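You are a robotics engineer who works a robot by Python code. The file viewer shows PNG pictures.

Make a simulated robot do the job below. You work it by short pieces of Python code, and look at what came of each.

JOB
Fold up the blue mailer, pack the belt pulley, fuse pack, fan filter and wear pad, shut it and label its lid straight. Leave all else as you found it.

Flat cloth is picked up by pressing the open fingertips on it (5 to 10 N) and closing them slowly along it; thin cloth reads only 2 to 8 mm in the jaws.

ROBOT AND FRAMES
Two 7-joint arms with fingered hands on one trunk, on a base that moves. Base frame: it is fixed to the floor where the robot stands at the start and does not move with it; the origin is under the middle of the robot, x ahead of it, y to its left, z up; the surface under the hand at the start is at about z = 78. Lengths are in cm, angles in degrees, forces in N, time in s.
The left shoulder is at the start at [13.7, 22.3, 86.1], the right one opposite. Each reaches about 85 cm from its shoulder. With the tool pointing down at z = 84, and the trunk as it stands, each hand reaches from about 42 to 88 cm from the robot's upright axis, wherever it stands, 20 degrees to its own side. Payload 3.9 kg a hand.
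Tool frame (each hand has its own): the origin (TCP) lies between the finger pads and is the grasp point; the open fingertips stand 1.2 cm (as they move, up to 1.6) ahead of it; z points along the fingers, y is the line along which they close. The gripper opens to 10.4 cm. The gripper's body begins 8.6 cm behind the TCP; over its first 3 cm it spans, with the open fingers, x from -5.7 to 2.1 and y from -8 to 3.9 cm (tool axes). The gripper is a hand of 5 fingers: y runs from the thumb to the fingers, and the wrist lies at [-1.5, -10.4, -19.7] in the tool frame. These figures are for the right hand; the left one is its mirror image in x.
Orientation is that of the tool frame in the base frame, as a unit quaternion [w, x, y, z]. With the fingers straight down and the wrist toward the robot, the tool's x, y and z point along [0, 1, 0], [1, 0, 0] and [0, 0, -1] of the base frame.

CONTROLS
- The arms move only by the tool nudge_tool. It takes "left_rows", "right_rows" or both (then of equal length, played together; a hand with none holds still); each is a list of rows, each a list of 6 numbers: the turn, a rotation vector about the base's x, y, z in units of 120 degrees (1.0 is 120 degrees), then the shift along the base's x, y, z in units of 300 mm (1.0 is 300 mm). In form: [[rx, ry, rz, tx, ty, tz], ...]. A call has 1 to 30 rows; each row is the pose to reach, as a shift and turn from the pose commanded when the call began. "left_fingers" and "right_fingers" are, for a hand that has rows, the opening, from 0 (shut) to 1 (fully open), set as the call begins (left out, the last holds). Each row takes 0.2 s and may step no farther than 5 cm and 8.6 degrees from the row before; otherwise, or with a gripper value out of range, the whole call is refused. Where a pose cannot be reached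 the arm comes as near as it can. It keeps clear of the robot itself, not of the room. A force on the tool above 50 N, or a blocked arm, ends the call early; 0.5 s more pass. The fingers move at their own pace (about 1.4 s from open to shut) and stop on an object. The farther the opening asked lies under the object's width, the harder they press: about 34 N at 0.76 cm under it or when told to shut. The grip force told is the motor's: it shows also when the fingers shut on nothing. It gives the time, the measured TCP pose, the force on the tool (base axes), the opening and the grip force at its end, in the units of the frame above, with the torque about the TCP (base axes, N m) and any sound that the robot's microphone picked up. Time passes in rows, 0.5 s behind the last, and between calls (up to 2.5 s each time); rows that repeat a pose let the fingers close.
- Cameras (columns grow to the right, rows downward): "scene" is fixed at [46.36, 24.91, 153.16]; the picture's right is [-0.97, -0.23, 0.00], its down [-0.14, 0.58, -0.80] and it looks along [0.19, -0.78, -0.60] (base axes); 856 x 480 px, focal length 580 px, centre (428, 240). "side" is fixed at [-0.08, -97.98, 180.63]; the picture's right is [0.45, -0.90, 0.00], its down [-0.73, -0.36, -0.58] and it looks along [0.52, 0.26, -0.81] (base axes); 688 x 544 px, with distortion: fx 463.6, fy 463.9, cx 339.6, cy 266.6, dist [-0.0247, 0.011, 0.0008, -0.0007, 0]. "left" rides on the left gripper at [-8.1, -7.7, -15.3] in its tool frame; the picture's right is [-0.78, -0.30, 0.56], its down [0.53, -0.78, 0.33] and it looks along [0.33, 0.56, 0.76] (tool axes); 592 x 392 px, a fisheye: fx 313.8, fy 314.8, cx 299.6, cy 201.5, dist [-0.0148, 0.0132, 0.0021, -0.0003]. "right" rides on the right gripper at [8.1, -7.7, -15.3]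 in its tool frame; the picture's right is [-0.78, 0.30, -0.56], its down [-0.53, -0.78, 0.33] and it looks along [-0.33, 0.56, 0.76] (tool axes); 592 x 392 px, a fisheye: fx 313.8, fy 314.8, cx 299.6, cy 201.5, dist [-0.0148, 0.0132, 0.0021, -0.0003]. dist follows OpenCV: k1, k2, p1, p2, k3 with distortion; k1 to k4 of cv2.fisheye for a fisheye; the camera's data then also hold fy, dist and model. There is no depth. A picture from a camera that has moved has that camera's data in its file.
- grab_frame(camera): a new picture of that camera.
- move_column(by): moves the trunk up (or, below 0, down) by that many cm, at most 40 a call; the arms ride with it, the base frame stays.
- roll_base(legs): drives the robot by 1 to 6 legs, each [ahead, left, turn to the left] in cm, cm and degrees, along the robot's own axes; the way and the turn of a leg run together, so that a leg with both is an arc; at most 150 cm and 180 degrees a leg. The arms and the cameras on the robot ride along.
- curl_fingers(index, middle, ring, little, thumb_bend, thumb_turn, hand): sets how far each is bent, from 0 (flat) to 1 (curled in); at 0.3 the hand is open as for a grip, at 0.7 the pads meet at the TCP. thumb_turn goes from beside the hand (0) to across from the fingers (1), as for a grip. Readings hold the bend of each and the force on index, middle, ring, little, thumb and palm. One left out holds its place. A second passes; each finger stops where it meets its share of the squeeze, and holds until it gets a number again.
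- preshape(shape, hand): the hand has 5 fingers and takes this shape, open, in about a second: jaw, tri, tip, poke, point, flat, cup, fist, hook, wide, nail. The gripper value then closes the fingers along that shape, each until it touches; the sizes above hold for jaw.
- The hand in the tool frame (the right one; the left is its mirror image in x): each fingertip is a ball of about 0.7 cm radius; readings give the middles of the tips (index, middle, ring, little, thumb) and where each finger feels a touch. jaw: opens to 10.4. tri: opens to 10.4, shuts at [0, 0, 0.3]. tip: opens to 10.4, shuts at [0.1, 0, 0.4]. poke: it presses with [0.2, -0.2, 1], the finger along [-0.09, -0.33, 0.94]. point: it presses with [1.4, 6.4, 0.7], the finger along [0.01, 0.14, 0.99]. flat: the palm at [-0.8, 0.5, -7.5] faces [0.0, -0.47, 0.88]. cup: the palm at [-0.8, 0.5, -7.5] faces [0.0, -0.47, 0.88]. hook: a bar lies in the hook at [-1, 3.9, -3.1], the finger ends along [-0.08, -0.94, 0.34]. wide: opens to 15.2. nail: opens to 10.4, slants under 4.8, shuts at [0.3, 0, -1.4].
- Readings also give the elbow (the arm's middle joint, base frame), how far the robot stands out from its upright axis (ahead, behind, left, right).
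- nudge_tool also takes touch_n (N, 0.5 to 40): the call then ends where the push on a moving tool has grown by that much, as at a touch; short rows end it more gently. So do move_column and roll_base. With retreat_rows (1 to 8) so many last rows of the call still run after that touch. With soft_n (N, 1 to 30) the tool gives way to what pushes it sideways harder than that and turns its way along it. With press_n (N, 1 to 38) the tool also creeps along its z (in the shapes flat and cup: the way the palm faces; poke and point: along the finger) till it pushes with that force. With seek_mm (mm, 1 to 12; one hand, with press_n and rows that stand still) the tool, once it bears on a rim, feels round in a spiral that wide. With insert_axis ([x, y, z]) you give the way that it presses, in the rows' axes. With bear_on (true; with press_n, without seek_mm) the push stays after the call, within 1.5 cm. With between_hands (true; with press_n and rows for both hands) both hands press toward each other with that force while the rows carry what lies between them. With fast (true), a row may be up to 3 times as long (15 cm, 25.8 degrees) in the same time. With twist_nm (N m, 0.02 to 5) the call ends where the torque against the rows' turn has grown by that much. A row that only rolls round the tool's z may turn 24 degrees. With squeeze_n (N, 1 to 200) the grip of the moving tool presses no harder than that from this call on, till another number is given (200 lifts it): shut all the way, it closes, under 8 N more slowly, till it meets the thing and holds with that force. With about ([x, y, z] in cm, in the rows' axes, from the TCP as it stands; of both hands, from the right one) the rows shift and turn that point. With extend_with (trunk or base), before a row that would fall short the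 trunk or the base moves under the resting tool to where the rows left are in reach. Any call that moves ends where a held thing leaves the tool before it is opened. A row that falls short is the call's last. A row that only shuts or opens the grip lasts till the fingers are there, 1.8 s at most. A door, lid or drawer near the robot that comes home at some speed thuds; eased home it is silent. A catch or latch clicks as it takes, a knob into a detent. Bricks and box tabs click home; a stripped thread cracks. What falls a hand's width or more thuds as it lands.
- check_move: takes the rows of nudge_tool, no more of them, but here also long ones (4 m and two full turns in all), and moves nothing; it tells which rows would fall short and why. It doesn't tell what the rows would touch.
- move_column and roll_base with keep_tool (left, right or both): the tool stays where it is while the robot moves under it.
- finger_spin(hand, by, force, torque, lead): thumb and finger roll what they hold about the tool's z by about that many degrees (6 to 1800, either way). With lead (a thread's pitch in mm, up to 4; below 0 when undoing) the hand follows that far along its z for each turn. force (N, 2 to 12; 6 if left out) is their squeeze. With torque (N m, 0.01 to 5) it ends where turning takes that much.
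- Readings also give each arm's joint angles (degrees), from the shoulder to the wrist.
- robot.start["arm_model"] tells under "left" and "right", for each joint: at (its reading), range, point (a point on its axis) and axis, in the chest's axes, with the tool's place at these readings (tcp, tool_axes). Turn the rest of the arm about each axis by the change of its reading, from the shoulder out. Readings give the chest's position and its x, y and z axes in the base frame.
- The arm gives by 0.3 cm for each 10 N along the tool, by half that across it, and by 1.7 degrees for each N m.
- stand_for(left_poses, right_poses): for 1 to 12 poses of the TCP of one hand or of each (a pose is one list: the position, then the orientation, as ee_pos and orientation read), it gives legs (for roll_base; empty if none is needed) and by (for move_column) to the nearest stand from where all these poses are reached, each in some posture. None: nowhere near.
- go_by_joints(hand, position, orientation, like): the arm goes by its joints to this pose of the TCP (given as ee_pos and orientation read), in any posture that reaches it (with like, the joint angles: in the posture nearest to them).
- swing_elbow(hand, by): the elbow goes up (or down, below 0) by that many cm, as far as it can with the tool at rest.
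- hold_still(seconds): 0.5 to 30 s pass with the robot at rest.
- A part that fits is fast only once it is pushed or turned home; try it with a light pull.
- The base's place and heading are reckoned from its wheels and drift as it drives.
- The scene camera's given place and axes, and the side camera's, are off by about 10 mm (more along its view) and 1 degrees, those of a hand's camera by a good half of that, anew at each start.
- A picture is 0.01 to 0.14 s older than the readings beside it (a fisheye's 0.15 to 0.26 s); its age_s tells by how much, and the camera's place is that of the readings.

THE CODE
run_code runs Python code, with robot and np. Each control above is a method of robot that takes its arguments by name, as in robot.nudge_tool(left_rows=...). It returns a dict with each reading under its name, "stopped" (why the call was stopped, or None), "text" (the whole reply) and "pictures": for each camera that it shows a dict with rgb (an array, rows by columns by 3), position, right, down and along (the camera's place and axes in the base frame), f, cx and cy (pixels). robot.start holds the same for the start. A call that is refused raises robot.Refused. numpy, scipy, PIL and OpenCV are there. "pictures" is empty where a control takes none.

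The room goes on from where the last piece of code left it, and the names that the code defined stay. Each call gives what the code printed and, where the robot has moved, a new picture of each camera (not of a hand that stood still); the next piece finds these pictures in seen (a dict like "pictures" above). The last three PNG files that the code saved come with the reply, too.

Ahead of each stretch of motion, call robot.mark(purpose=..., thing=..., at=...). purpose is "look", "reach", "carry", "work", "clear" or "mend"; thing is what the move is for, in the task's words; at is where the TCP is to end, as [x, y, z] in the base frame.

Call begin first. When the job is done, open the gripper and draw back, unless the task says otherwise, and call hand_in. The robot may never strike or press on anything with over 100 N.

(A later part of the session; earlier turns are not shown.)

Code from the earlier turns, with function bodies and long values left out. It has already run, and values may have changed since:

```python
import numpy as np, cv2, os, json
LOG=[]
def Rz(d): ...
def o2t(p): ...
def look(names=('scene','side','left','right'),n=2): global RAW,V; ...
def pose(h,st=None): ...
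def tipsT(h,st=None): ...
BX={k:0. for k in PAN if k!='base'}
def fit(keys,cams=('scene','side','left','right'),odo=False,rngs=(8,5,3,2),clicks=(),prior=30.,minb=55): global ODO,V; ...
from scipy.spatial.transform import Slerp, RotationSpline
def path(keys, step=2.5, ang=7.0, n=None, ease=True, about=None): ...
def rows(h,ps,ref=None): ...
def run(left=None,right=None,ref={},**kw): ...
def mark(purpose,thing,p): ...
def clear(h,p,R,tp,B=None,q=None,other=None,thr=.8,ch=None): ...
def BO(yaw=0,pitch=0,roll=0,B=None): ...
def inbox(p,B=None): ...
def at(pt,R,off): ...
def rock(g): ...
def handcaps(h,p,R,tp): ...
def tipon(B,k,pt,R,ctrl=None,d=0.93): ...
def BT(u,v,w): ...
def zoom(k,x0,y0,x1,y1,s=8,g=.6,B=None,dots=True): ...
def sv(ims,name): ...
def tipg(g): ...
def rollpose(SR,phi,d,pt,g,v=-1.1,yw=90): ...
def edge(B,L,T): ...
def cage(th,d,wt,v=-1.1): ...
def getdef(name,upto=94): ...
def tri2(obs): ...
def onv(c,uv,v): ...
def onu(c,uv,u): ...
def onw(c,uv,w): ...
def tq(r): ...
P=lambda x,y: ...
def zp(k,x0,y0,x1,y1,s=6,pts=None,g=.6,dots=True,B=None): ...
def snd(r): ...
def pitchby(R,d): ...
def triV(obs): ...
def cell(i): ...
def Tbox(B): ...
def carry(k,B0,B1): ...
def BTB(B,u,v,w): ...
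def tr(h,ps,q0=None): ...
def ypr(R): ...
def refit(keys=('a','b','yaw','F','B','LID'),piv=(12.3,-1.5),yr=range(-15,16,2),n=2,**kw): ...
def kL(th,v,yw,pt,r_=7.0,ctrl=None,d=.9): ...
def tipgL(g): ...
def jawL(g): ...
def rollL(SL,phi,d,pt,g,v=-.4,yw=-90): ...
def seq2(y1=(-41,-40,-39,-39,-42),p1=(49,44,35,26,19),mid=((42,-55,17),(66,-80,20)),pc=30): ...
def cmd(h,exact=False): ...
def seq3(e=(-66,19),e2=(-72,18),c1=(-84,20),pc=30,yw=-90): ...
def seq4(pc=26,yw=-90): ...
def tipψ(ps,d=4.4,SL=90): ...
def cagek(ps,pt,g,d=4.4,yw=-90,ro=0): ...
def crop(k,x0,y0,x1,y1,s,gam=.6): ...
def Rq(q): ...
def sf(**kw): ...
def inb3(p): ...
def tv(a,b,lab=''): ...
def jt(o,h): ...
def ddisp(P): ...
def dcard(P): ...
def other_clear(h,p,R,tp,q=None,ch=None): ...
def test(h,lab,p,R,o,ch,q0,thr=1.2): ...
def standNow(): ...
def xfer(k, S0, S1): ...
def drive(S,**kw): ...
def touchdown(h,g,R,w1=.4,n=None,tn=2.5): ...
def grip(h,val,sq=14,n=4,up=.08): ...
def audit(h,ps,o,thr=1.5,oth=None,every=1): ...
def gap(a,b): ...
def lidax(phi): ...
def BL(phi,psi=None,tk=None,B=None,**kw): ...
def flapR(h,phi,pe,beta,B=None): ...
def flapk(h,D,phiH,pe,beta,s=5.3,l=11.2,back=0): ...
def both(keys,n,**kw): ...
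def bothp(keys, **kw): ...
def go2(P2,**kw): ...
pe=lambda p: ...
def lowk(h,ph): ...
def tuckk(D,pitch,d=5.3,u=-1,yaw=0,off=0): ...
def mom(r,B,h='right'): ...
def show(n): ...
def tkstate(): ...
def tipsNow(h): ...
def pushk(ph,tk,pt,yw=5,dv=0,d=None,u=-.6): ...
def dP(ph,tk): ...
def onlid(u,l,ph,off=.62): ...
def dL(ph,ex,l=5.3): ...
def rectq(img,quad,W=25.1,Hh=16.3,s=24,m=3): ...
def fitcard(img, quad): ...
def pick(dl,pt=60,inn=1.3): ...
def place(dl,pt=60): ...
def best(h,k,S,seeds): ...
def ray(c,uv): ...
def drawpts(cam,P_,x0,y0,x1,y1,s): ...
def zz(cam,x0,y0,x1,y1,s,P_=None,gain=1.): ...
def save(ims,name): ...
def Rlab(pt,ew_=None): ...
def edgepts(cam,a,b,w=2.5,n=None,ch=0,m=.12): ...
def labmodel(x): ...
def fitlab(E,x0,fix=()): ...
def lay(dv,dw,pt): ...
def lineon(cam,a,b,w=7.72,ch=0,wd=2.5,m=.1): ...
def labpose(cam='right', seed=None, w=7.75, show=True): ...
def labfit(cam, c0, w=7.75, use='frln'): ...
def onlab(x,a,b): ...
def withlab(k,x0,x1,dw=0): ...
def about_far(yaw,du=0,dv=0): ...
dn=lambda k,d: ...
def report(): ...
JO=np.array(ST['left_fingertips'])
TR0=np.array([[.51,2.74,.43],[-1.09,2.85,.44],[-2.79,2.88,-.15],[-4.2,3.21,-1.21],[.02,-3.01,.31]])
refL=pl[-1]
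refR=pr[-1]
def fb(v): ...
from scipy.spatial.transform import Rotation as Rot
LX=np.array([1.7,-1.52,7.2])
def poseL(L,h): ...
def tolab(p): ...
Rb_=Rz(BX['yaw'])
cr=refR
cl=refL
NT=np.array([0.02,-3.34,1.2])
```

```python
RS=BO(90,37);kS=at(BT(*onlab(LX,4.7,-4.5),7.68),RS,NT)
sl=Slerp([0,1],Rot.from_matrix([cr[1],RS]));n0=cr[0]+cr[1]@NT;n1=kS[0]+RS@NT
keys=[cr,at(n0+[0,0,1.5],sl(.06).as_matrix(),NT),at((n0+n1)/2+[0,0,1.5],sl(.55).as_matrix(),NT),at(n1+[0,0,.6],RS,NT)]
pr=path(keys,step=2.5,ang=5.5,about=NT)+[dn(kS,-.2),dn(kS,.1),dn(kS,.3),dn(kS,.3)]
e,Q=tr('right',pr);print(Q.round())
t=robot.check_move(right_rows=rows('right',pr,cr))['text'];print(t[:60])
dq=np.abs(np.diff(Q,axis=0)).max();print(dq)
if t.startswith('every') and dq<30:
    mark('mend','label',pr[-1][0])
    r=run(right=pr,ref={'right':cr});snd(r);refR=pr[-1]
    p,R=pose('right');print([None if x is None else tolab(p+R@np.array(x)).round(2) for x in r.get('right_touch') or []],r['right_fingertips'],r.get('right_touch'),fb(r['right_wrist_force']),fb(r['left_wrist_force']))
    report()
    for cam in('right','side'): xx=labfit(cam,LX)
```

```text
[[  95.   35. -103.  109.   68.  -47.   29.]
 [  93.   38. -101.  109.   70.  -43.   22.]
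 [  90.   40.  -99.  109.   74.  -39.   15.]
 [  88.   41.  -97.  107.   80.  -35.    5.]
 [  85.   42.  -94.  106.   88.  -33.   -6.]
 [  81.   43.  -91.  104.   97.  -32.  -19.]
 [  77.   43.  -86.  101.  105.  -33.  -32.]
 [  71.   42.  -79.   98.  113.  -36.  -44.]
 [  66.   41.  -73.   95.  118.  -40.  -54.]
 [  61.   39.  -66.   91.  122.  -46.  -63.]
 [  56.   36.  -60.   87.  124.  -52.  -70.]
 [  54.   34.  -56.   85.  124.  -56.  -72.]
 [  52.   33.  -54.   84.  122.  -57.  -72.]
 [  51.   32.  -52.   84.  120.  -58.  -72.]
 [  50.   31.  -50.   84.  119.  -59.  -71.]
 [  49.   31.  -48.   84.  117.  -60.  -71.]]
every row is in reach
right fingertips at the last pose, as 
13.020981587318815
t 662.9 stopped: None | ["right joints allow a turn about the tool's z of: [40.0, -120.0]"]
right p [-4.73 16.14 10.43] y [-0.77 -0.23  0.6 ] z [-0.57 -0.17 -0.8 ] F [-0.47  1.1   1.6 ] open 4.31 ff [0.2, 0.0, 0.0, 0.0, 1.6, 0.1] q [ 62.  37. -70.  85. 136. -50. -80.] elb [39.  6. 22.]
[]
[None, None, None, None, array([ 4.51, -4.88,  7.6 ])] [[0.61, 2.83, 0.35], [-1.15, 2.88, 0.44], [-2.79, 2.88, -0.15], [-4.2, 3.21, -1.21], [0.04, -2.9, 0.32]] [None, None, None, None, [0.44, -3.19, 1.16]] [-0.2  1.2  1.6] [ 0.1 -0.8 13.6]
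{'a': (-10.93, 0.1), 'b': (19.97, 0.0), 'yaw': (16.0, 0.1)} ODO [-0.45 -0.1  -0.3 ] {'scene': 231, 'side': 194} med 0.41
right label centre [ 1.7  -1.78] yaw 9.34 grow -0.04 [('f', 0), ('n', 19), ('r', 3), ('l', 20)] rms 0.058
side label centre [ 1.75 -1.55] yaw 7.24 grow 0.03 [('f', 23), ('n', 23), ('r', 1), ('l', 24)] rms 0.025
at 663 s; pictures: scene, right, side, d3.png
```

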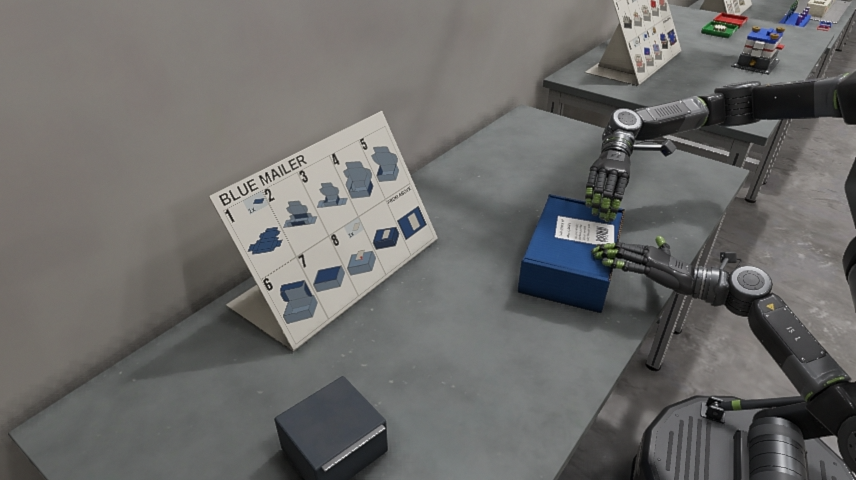

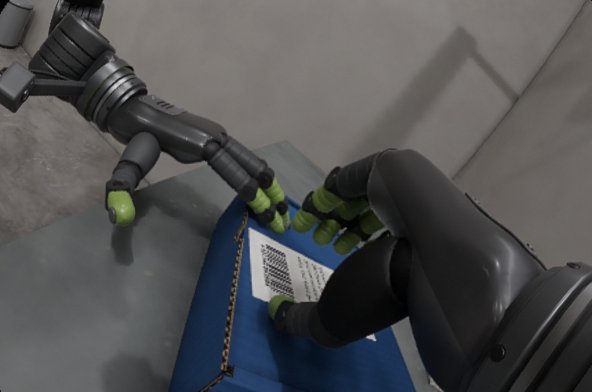

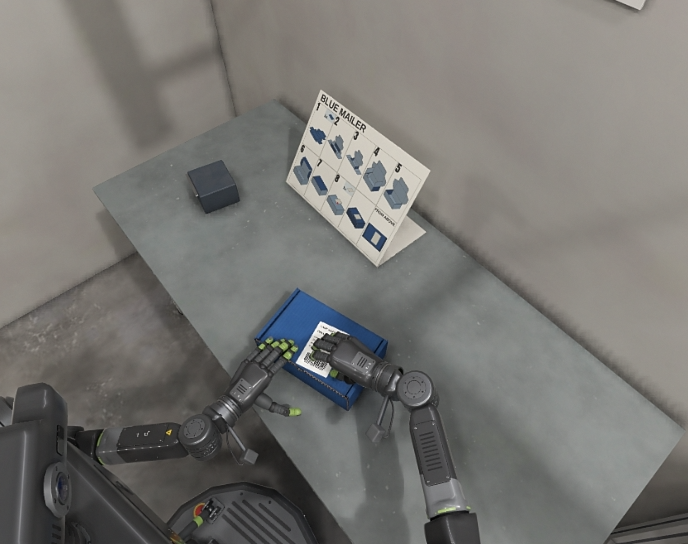

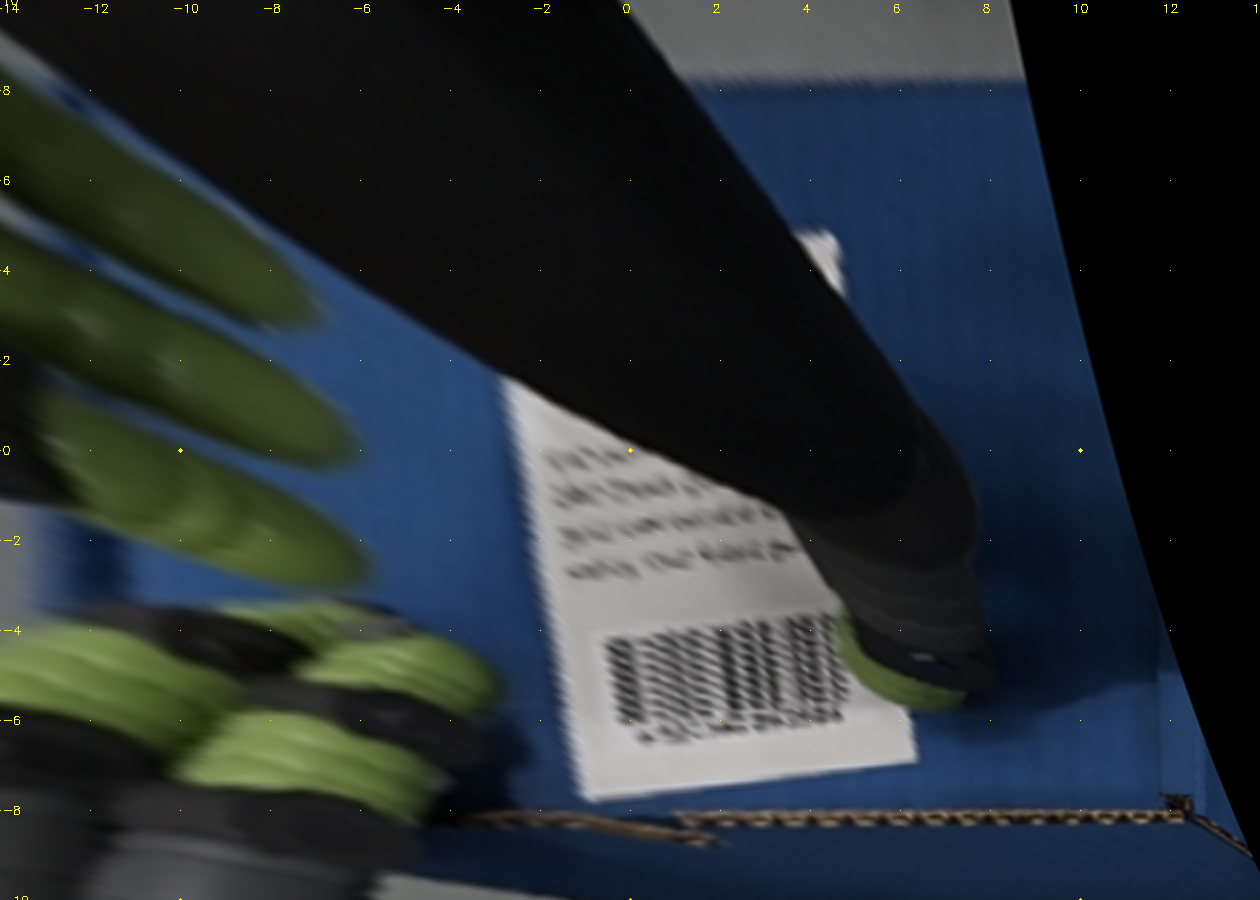

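```python
cr=refR;ex=Rb_@Rz(LX[2])[:,0]
pr=[(cr[0]-ex*d-[0,0,w],cr[1]) for d,w in((0,.25),(.1,.5),(.35,.6),(.6,.62),(.85,.62),(1.1,.62),(1.3,.62),(1.45,.62),(1.45,.62),(1.45,.62))]
mark('mend','label',pr[-1][0])
r=run(right=pr,ref={'right':cr});snd(r);refR=pr[-1] if not r['stopped'] else cmd('right')
def nailstate(r):
    p,R=pose('right');print('touch',[None if x is None else tolab(p+R@np.array(x)).round(2) for x in r.get('right_touch') or []],r.get('right_touch'),'thumb',r['right_fingertips'][4],tolab(tipsT('right')[4]).round(2),'F',fb(r.get('right_mean force') or r['right_wrist_force']),fb(r['left_wrist_force']))
nailstate(r);report()
for cam in('side','scene'): xx=labfit(cam,LX)
save([zz('right',220,220,380,360,6,None,1.3),zz('scene',545,200,635,260,10)],'d2.png')
```

```text
t 665.5 stopped: None | ["right joints allow a turn about the tool's z of: [80.0, -120.0]"]
right p [-5.62 15.83 10.51] y [-0.78 -0.23  0.59] z [-0.56 -0.16 -0.81] F [ 6.62  0.56 15.4 ] open 4.43 ff [0.1, 0.1, 0.1, 0.0, 16.3, 0.0] q [ 62.  36. -71.  85. 134. -48. -78.] elb [38.  6. 22.]
[]
touch [None, None, None, None, array([ 3.66, -4.82,  7.66])] [None, None, None, None, [0.44, -3.27, 1.15]] thumb [-0.03, -2.91, 0.26] [ 3.95 -4.39  8.59] F [ 7.6 -0.5 16.4] [ 2.5 -0.9 11. ]
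{'a': (-10.92, 0.0), 'b': (19.97, 0.0), 'yaw': (16.0, 0.1)} ODO [-0.45 -0.1  -0.3 ] {'scene': 222, 'side': 192} med 0.31
side label centre [ 1.72 -1.55] yaw 7.29 grow 0.03 [('f', 17), ('n', 23), ('r', 1), ('l', 22)] rms 0.029
scene label centre [ 1.77 -1.52] yaw 6.32 grow -0.01 [('f', 24), ('n', 19), ('r', 10), ('l', 14)] rms 0.037
at 665 s; pictures: scene, right, side, d3.png, d2.png
```

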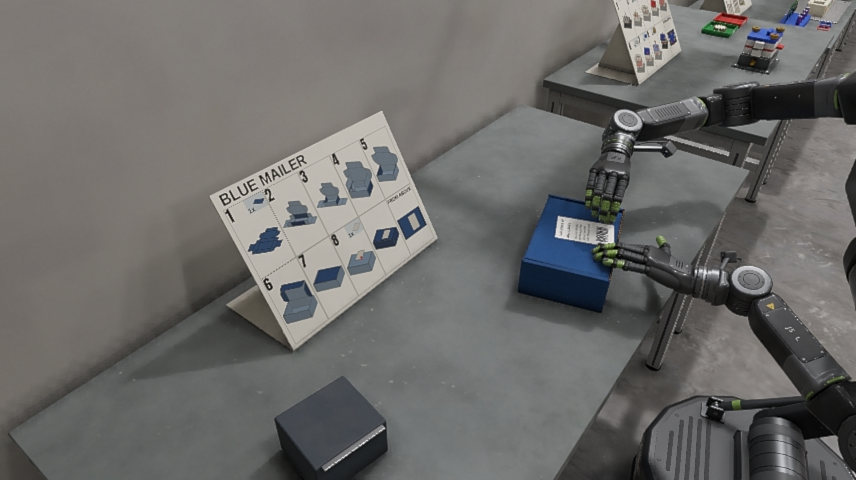

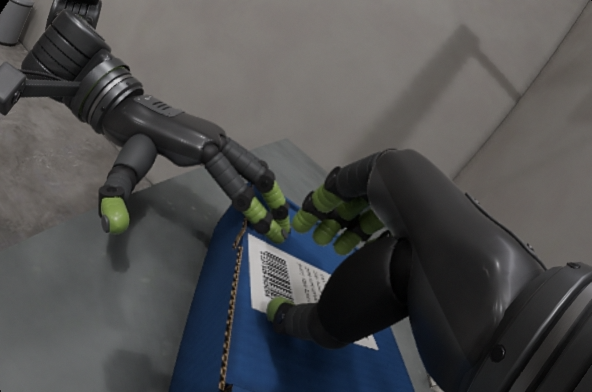

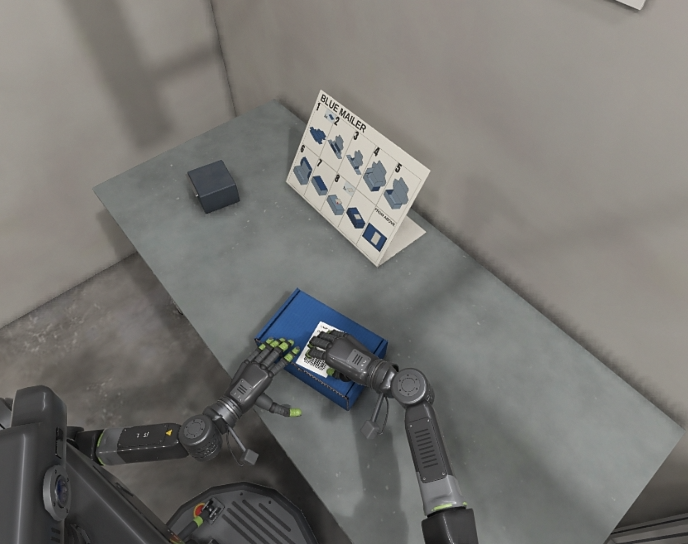

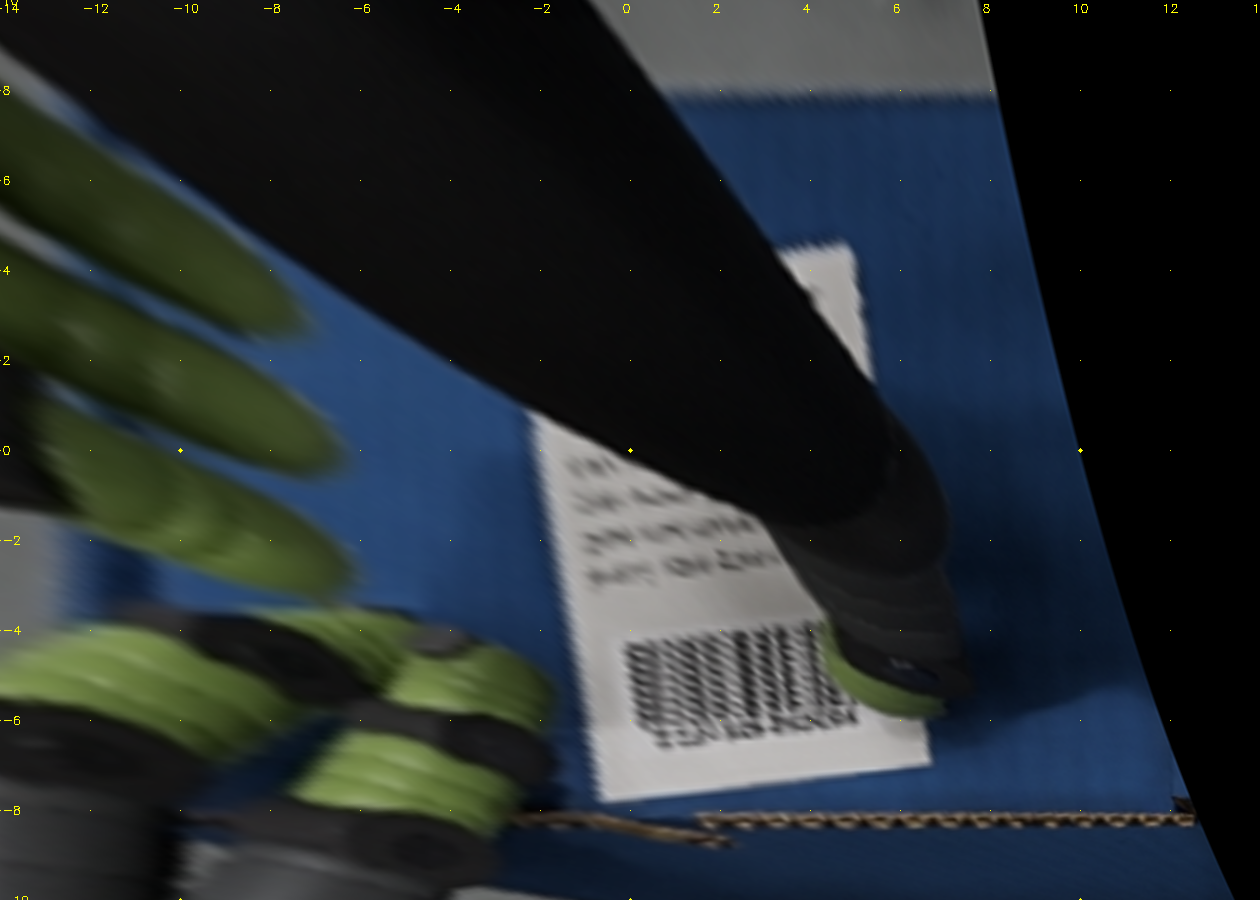

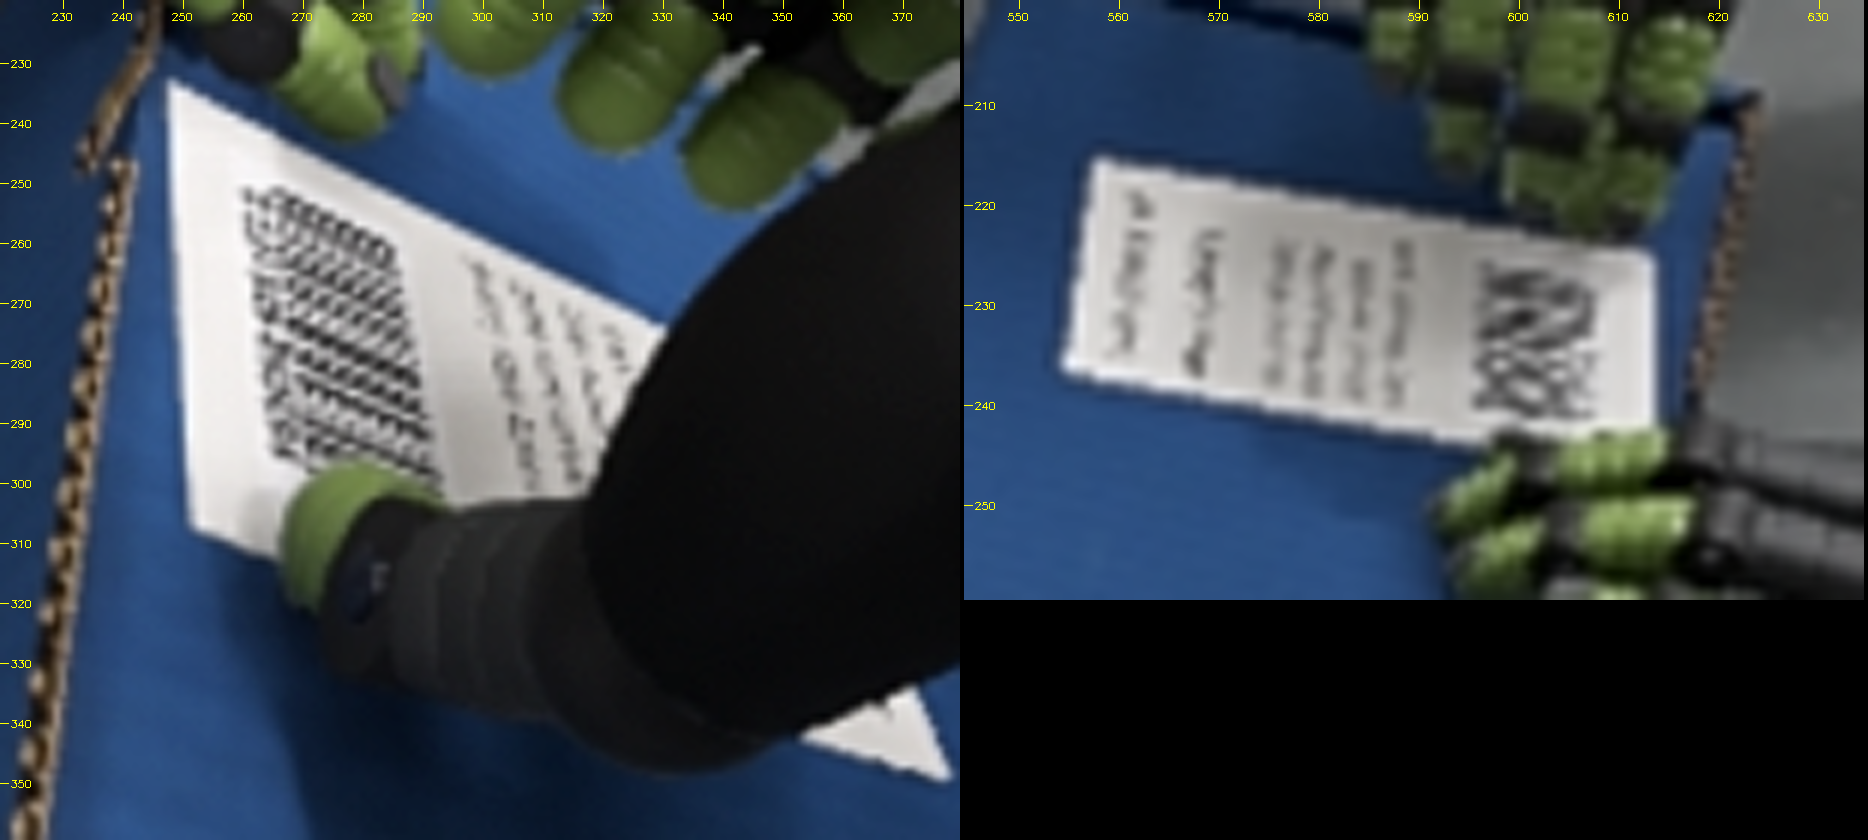

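```python
cr=refR;cl=refL
pr=[(cr[0]-ex*d-[0,0,w],cr[1]) for d,w in((.2,-.03),(.4,-.06),(.6,-.09),(.8,-.12),(.8,-.12),(.8,-.12))]
pl=[dn(cl,d) for d in(.15,.25)]
r=run(left=pl,right=pr,ref={'left':cl,'right':cr});snd(r);refR=pr[-1] if not r['stopped'] else cmd('right');refL=pl[-1] if not r['stopped'] else cmd('left')
nailstate(r);look(n=4);fit(['a','b','yaw'],('scene','side'),rngs=(5,3,2))
for cam in('side','scene'): xx=labfit(cam,LX)
save([zz('right',220,220,380,360,6,None,1.3),zz('scene',545,200,635,260,10)],'d2.png')
```

```text
t 667.2 stopped: None | ["left joints allow a turn about the tool's z of: [310.0, -40.0]", "right joints allow a turn about the tool's z of: [70.0, -130.0]"]
left p [-12.58   9.44   2.92] y [-0.13  0.66  0.74] z [-0.17  0.72 -0.67] F [-1.1  -1.24 16.4 ] open 12.41 ff [4.8, 7.7, 4.8, 0.0, 0.0, 0.0] q [ -1.  23. -46. 120. -63. -52.  72.] elb [-27. -36.   6.]
right p [-5.98 15.64 10.82] y [-0.78 -0.23  0.58] z [-0.56 -0.16 -0.82] F [14.83  3.99 16.7 ] open 4.68 ff [0.0, 0.2, 0.0, 0.0, 24.2, 0.0] q [ 63.  35. -72.  86. 133. -47. -76.] elb [37.  6. 23.]
[]
touch [None, None, None, None, array([ 3.72, -4.76,  7.68])] [None, None, None, None, [0.29, -3.8, 1.15]] thumb [-0.1, -3.41, 0.33] [ 3.92 -4.4   8.58] F [13.  -0.2 17.5] [-1.4 -0.9 16.4]
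{'a': (-10.91, 0.1), 'b': (19.97, 0.0), 'yaw': (15.97, 0.1)} ODO [-0.45 -0.1  -0.3 ] {'scene': 223, 'side': 196} med 0.36
side label centre [ 1.72 -1.54] yaw 7.2 grow 0.04 [('f', 13), ('n', 23), ('r', 1), ('l', 17)] rms 0.029
scene label centre [ 1.75 -1.52] yaw 6.25 grow -0.01 [('f', 24), ('n', 19), ('r', 9), ('l', 14)] rms 0.033
at 667 s; pictures: scene, right, side, d2.png
```

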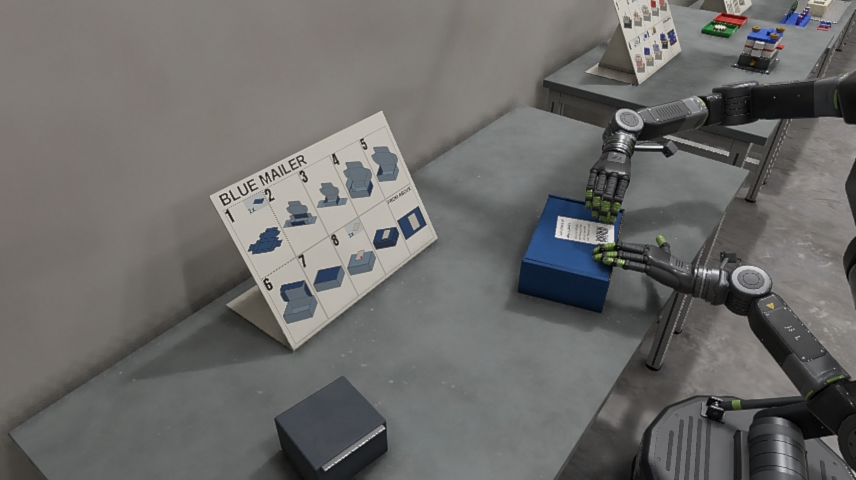

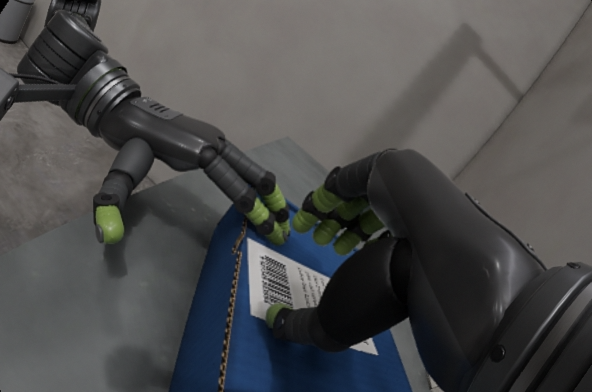

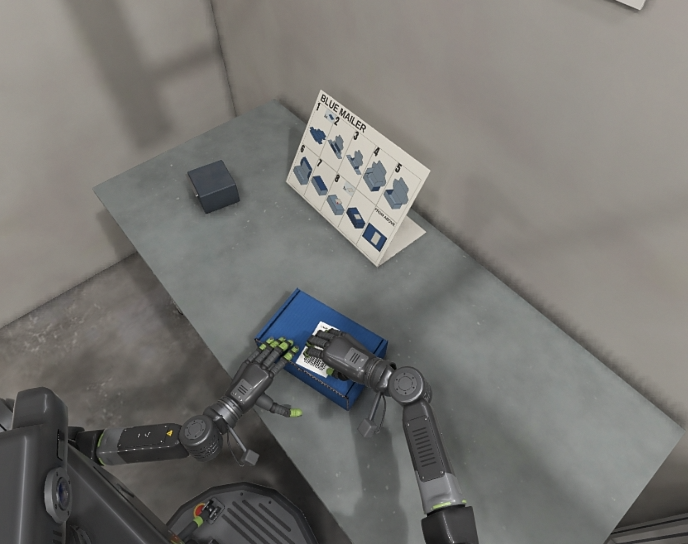

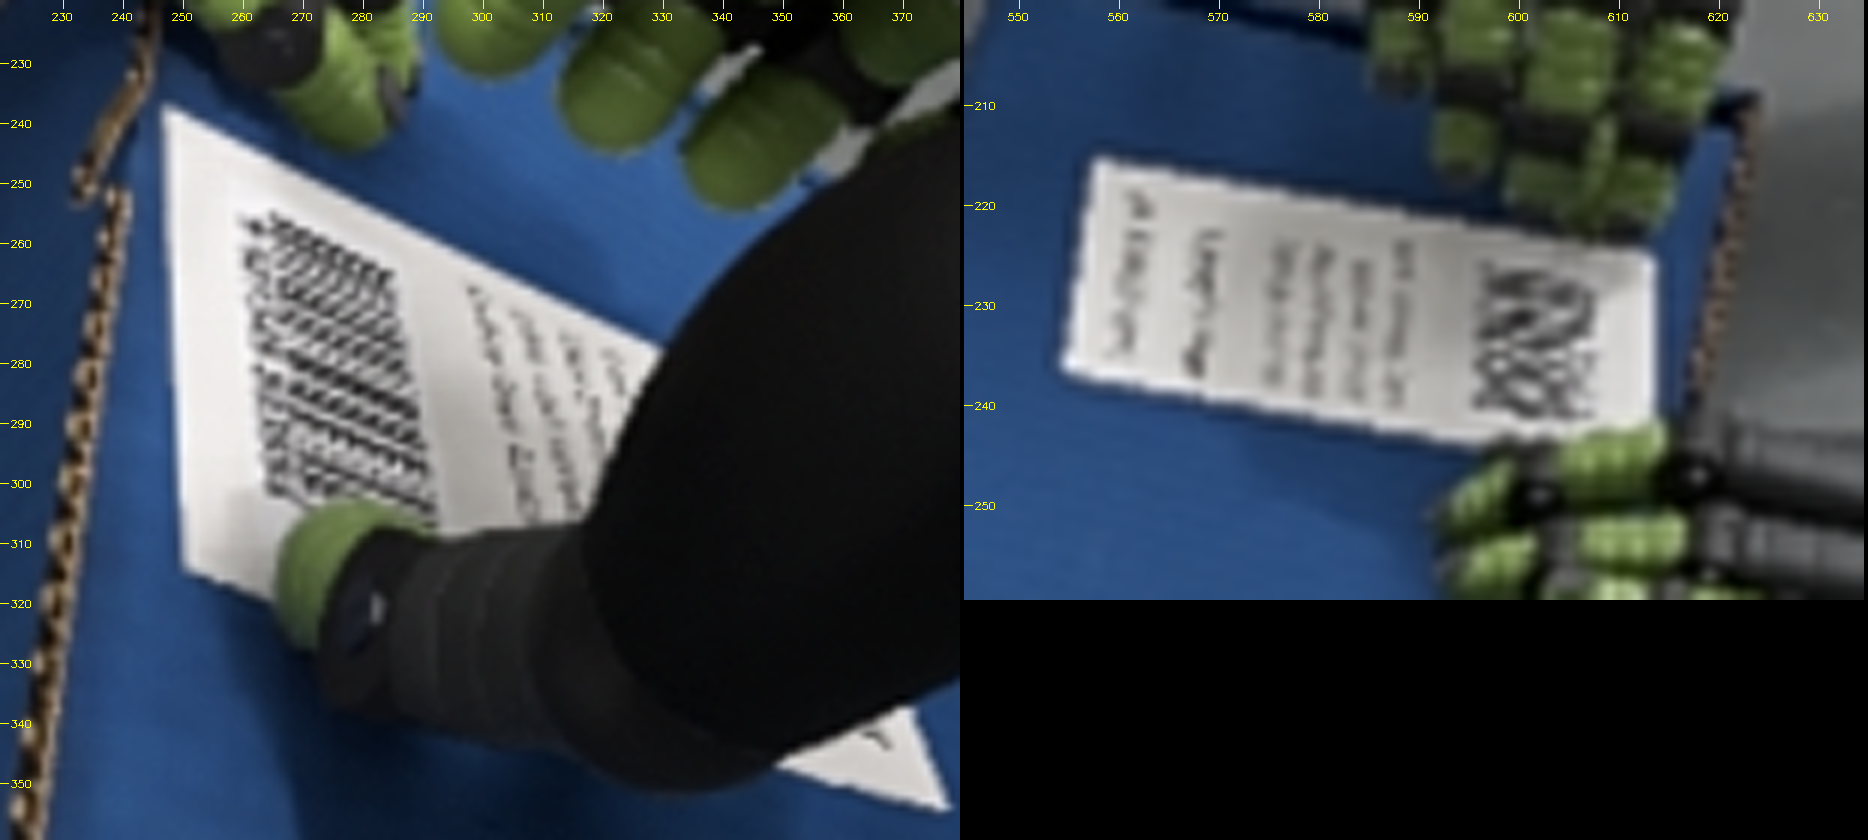

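```python
cr=refR
pr=[(cr[0]-ex*d-[0,0,w],cr[1]) for d,w in((.25,-.02),(.5,-.04),(.75,-.06),(1.0,-.08),(1.0,-.08),(1.0,-.08))]
r=run(right=pr,ref={'right':cr});snd(r);refR=pr[-1] if not r['stopped'] else cmd('right')
nailstate(r);look(n=4);fit(['a','b','yaw'],('scene','side'),rngs=(5,3,2))
for cam in('side','scene'): xx=labfit(cam,LX)
save([zz('right',220,220,380,360,6,None,1.3),zz('scene',545,200,635,260,10)],'d2.png')
```

```text
t 669.0 stopped: None | ["right joints allow a turn about the tool's z of: [70.0, -130.0]"]
right p [-6.91 15.29 10.52] y [-0.78 -0.23  0.58] z [-0.56 -0.15 -0.82] F [11.65  4.04  9.6 ] open 4.21 ff [0.1, 0.0, 0.0, 0.0, 20.6, 0.0] q [ 63.  34. -72.  86. 132. -46. -76.] elb [37.  6. 22.]
[]
touch [None, None, None, None, array([ 2.2 , -4.61,  7.72])] [None, None, None, None, [0.24, -3.17, 1.18]] thumb [-0.04, -2.88, 0.32] [ 2.49 -4.37  8.6 ] F [17.7  0.5 14.2] [-5.5 -1.9 11.8]
{'a': (-12.72, 0.0), 'b': (19.51, 0.0), 'yaw': (13.43, 0.2)} ODO [-0.45 -0.1  -0.3 ] {'scene': 223, 'side': 208} med 0.39
side label centre [ 1.64 -1.58] yaw 6.92 grow 0.02 [('f', 20), ('n', 22), ('r', 1), ('l', 17)] rms 0.025
scene label centre [ 1.74 -1.53] yaw 6.33 grow -0.01 [('f', 24), ('n', 15), ('r', 11), ('l', 13)] rms 0.038
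at 669 s; pictures: scene, right, left, side, d2.png
```

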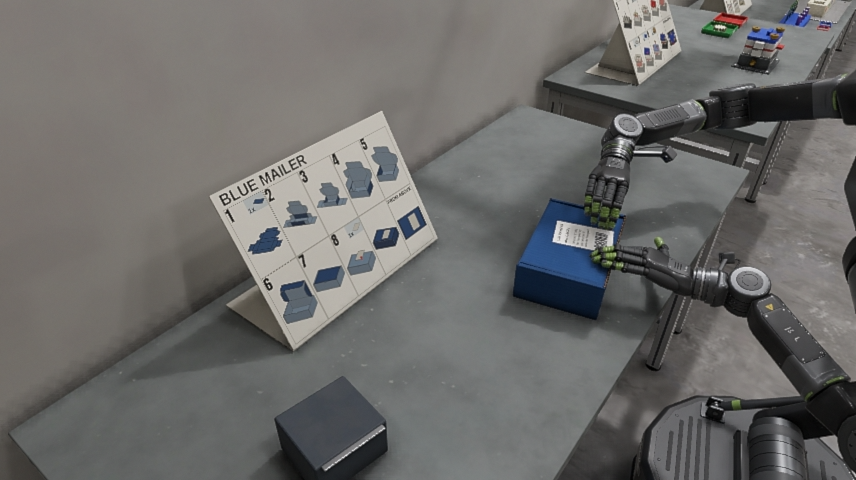

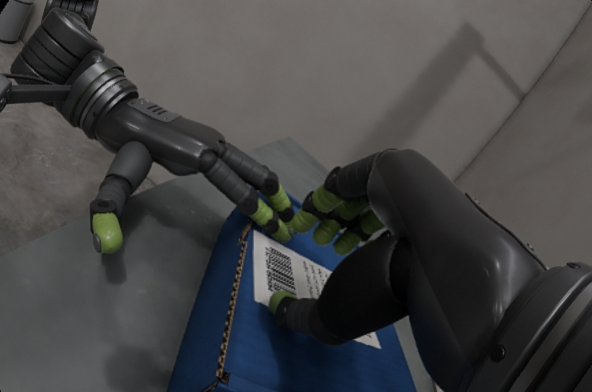

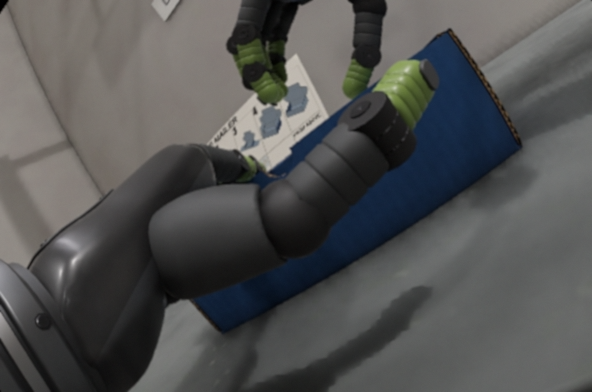

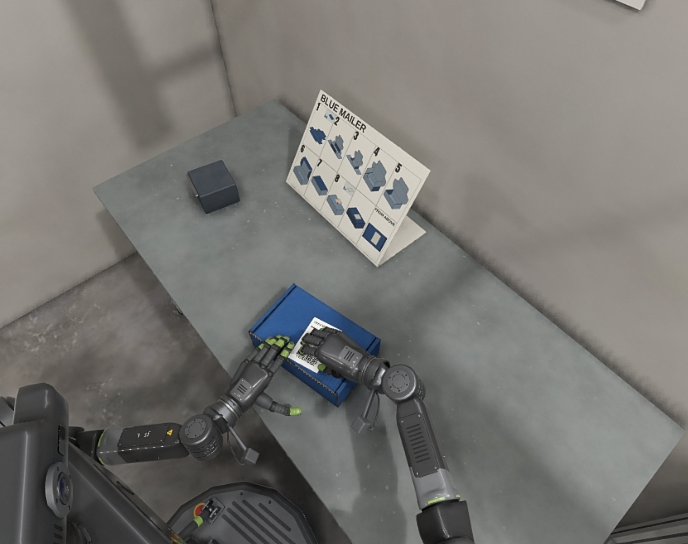

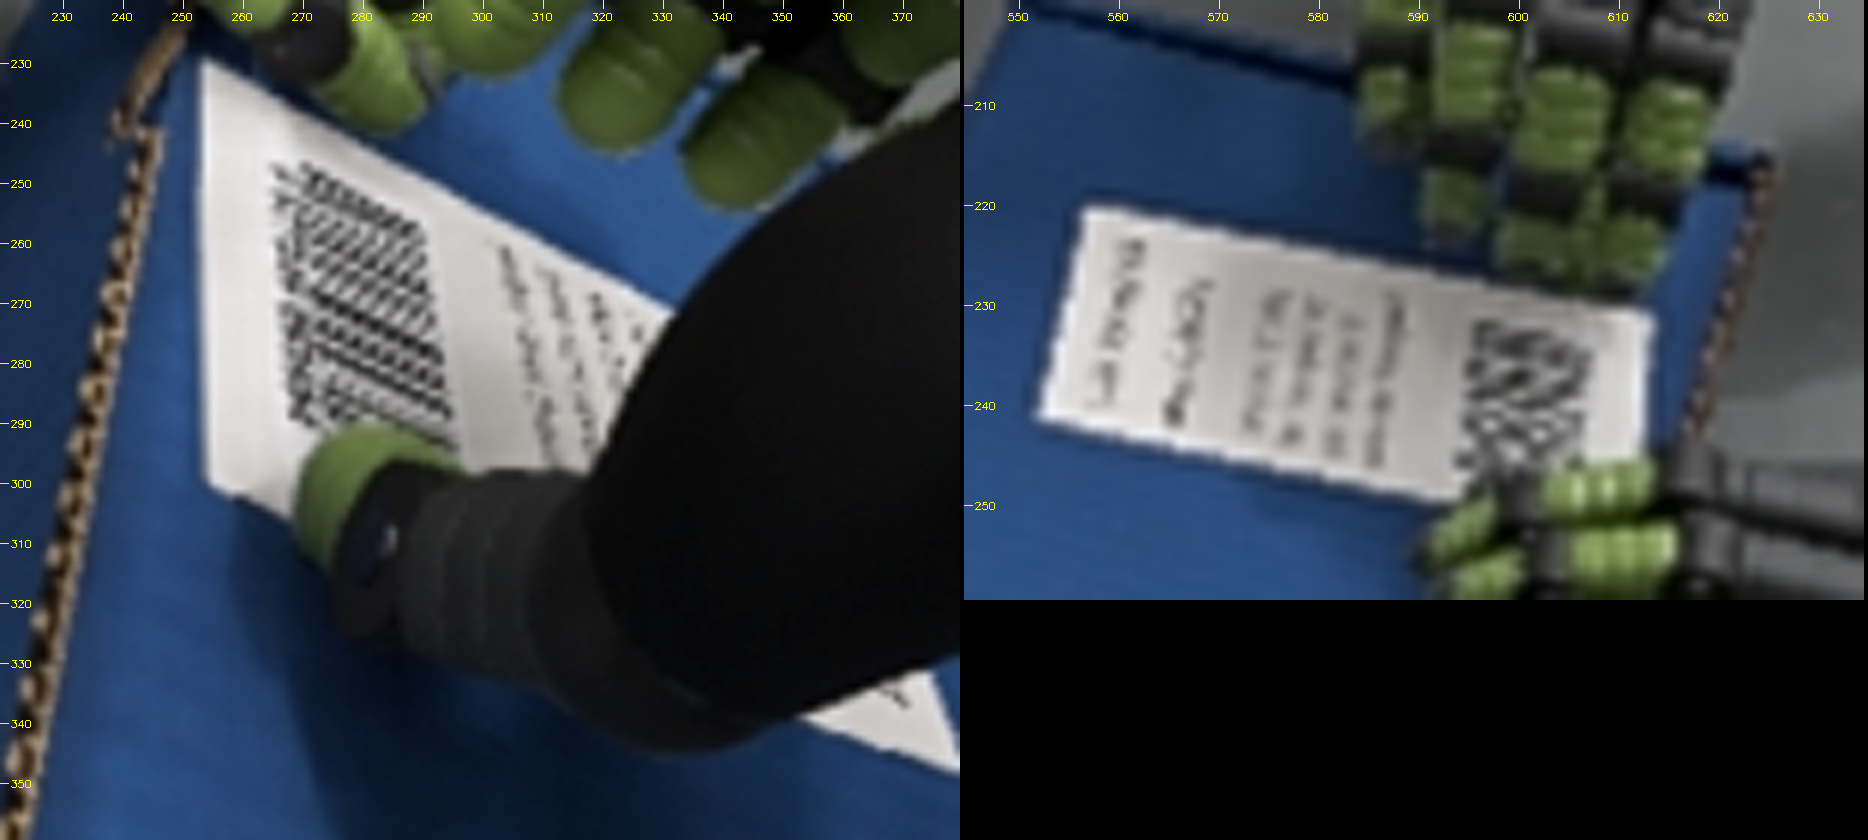

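```python
Rb_=Rz(BX['yaw']);LX=np.array([1.7,-1.54,7.0]);cr=refR;cl=refL;RS=cr[1]
print(tolab(cr[0]+RS@NT).round(2),inbox(tipsT('left')).round(2).tolist())
def nk(x,y,dw): return at(BT(*onlab(LX,x,y),7.55+.02*(y+4.5)+dw),RS,NT)
n0=tolab(cr[0]+RS@NT)
pr=[nk(n0[0]+.6,-4.4,-.1),nk(n0[0]+.8,-4.3,.55),nk(n0[0]+.3,-4.0,.85),nk(2.3,-3.5,.6),nk(1.9,-3.2,.05),nk(1.7,-3.0,-.35),nk(1.2,-2.1,-.38),nk(.6,-1.0,-.38),nk(.2,0,-.4),nk(.1,.7,-.4),nk(0,1.7,-.38),nk(0,2.8,-.38),nk(0,3.7,-.4),nk(0,4.1,-.4),nk(0,4.1,-.4)]
e,Q=tr('right',pr);hc=handcaps('left',*pose('left'),JO)
for i in(2,4,6,8,13): print(inbox(pr[i][0]).round(1),Q[i].round(),clear('right',*pr[i],TR0,BX,Q[i],hc,2.0))
t=robot.check_move(right_rows=rows('right',pr,cr))['text'];print(t[:60])
```

```text
[ 3.57 -4.53  6.96] [[-2.07, -5.13, 8.29], [-3.78, -4.62, 8.09], [-4.91, -5.32, 8.18], [-6.96, -7.23, 9.05], [7.7, -15.5, 6.95]]
[ 4.1 -5.1 11.4] [ 57.  31. -60.  85. 124. -52. -71.] {'th/LID': 0.8}
[ 2.  -4.5 10.6] [ 54.  27. -57.  82. 119. -53. -69.] {'th/LID': 0.0, 'f0/other': 1.2, 'f1/other': 1.8}
[ 1.2 -3.5 10.2] [ 53.  23. -54.  78. 116. -56. -70.] {'th/LID': -0.4, 'f0/other': 1.1, 'f1/other': 1.8}
[-0.  -1.6 10.2] [ 54.  18. -51.  71. 113. -59. -71.] {'th/LID': -0.4, 'f0/other': 1.8}
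[-0.7  2.5 10.3] [ 57.  10. -44.  56. 110. -66. -76.] {'th/LID': -0.3}
every row is in reach
right fingertips at the last pose, as
at 669 s; pictures: scene, side
```

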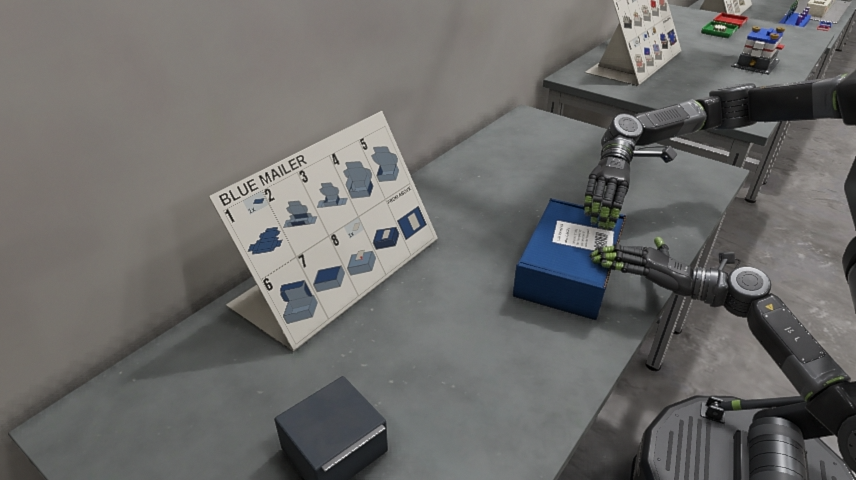

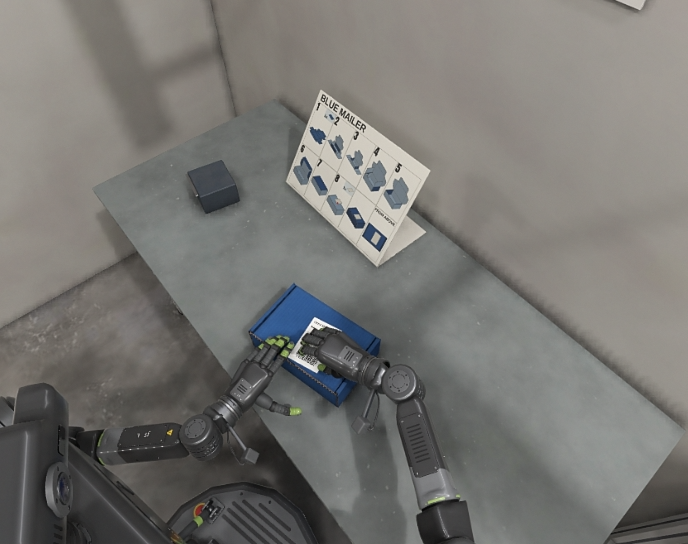

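```python
pr=[nk(n0[0]+.6,-4.4,-.1),nk(n0[0]+.8,-4.3,.55),nk(n0[0]+.3,-4.0,.85),nk(2.6,-3.5,.6),nk(2.3,-3.2,.05),nk(2.1,-2.9,-.35),nk(1.5,-2.0,-.4),nk(.8,-.9,-.4),nk(.3,0,-.42),nk(.1,.7,-.42),nk(0,1.7,-.4),nk(0,2.8,-.4),nk(0,3.7,-.42),nk(0,4.1,-.42),nk(0,4.1,-.42)]
t=robot.check_move(right_rows=rows('right',pr,cr))['text'];print(t[:60])
if t.startswith('every'):
    mark('work','label',pr[-1][0])
    r=run(right=pr,ref={'right':cr});snd(r);refR=pr[-1] if not r['stopped'] else cmd('right')
    look(n=4);fit(['a','b','yaw'],('scene','side'),rngs=(5,3,2));nailstate(r)
    for cam in('side','scene'): xx=labfit(cam,LX)
```

```text
every row is in reach
right fingertips at the last pose, as 
t 672.8 stopped: None | ["right joints allow a turn about the tool's z of: [80.0, -40.0]"]
right p [-13.99  21.65  10.72] y [-0.77 -0.23  0.6 ] z [-0.57 -0.17 -0.8 ] F [-0.4  -1.59  6.6 ] open 4.35 ff [0.1, 0.0, 0.0, 0.1, 6.8, 0.0] q [ 68.  17. -71.  57. 136. -56. -83.] elb [27.  9. 23.]
[]
{'a': (-12.23, 0.0), 'b': (19.7, 0.0), 'yaw': (14.54, 0.2)} ODO [-0.45 -0.1  -0.3 ] {'scene': 182, 'side': 130} med 0.46
touch [None, None, None, None, array([-0.57,  3.79,  7.82])] [None, None, None, None, [0.26, -3.24, 1.21]] thumb [-0.1, -2.89, 0.29] [-0.27  4.13  8.77] F [-0.8 -1.5  6.6] [ 2.3  2.5 17.7]
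side label centre [ 1.77 -1.63] yaw 6.37 grow -0.0 [('f', 6), ('n', 22), ('r', 22), ('l', 17)] rms 0.023
scene label centre [ 1.83 -1.57] yaw 5.89 grow -0.02 [('f', 11), ('n', 14), ('r', 14), ('l', 15)] rms 0.048
at 673 s; pictures: scene, right, left, side
```

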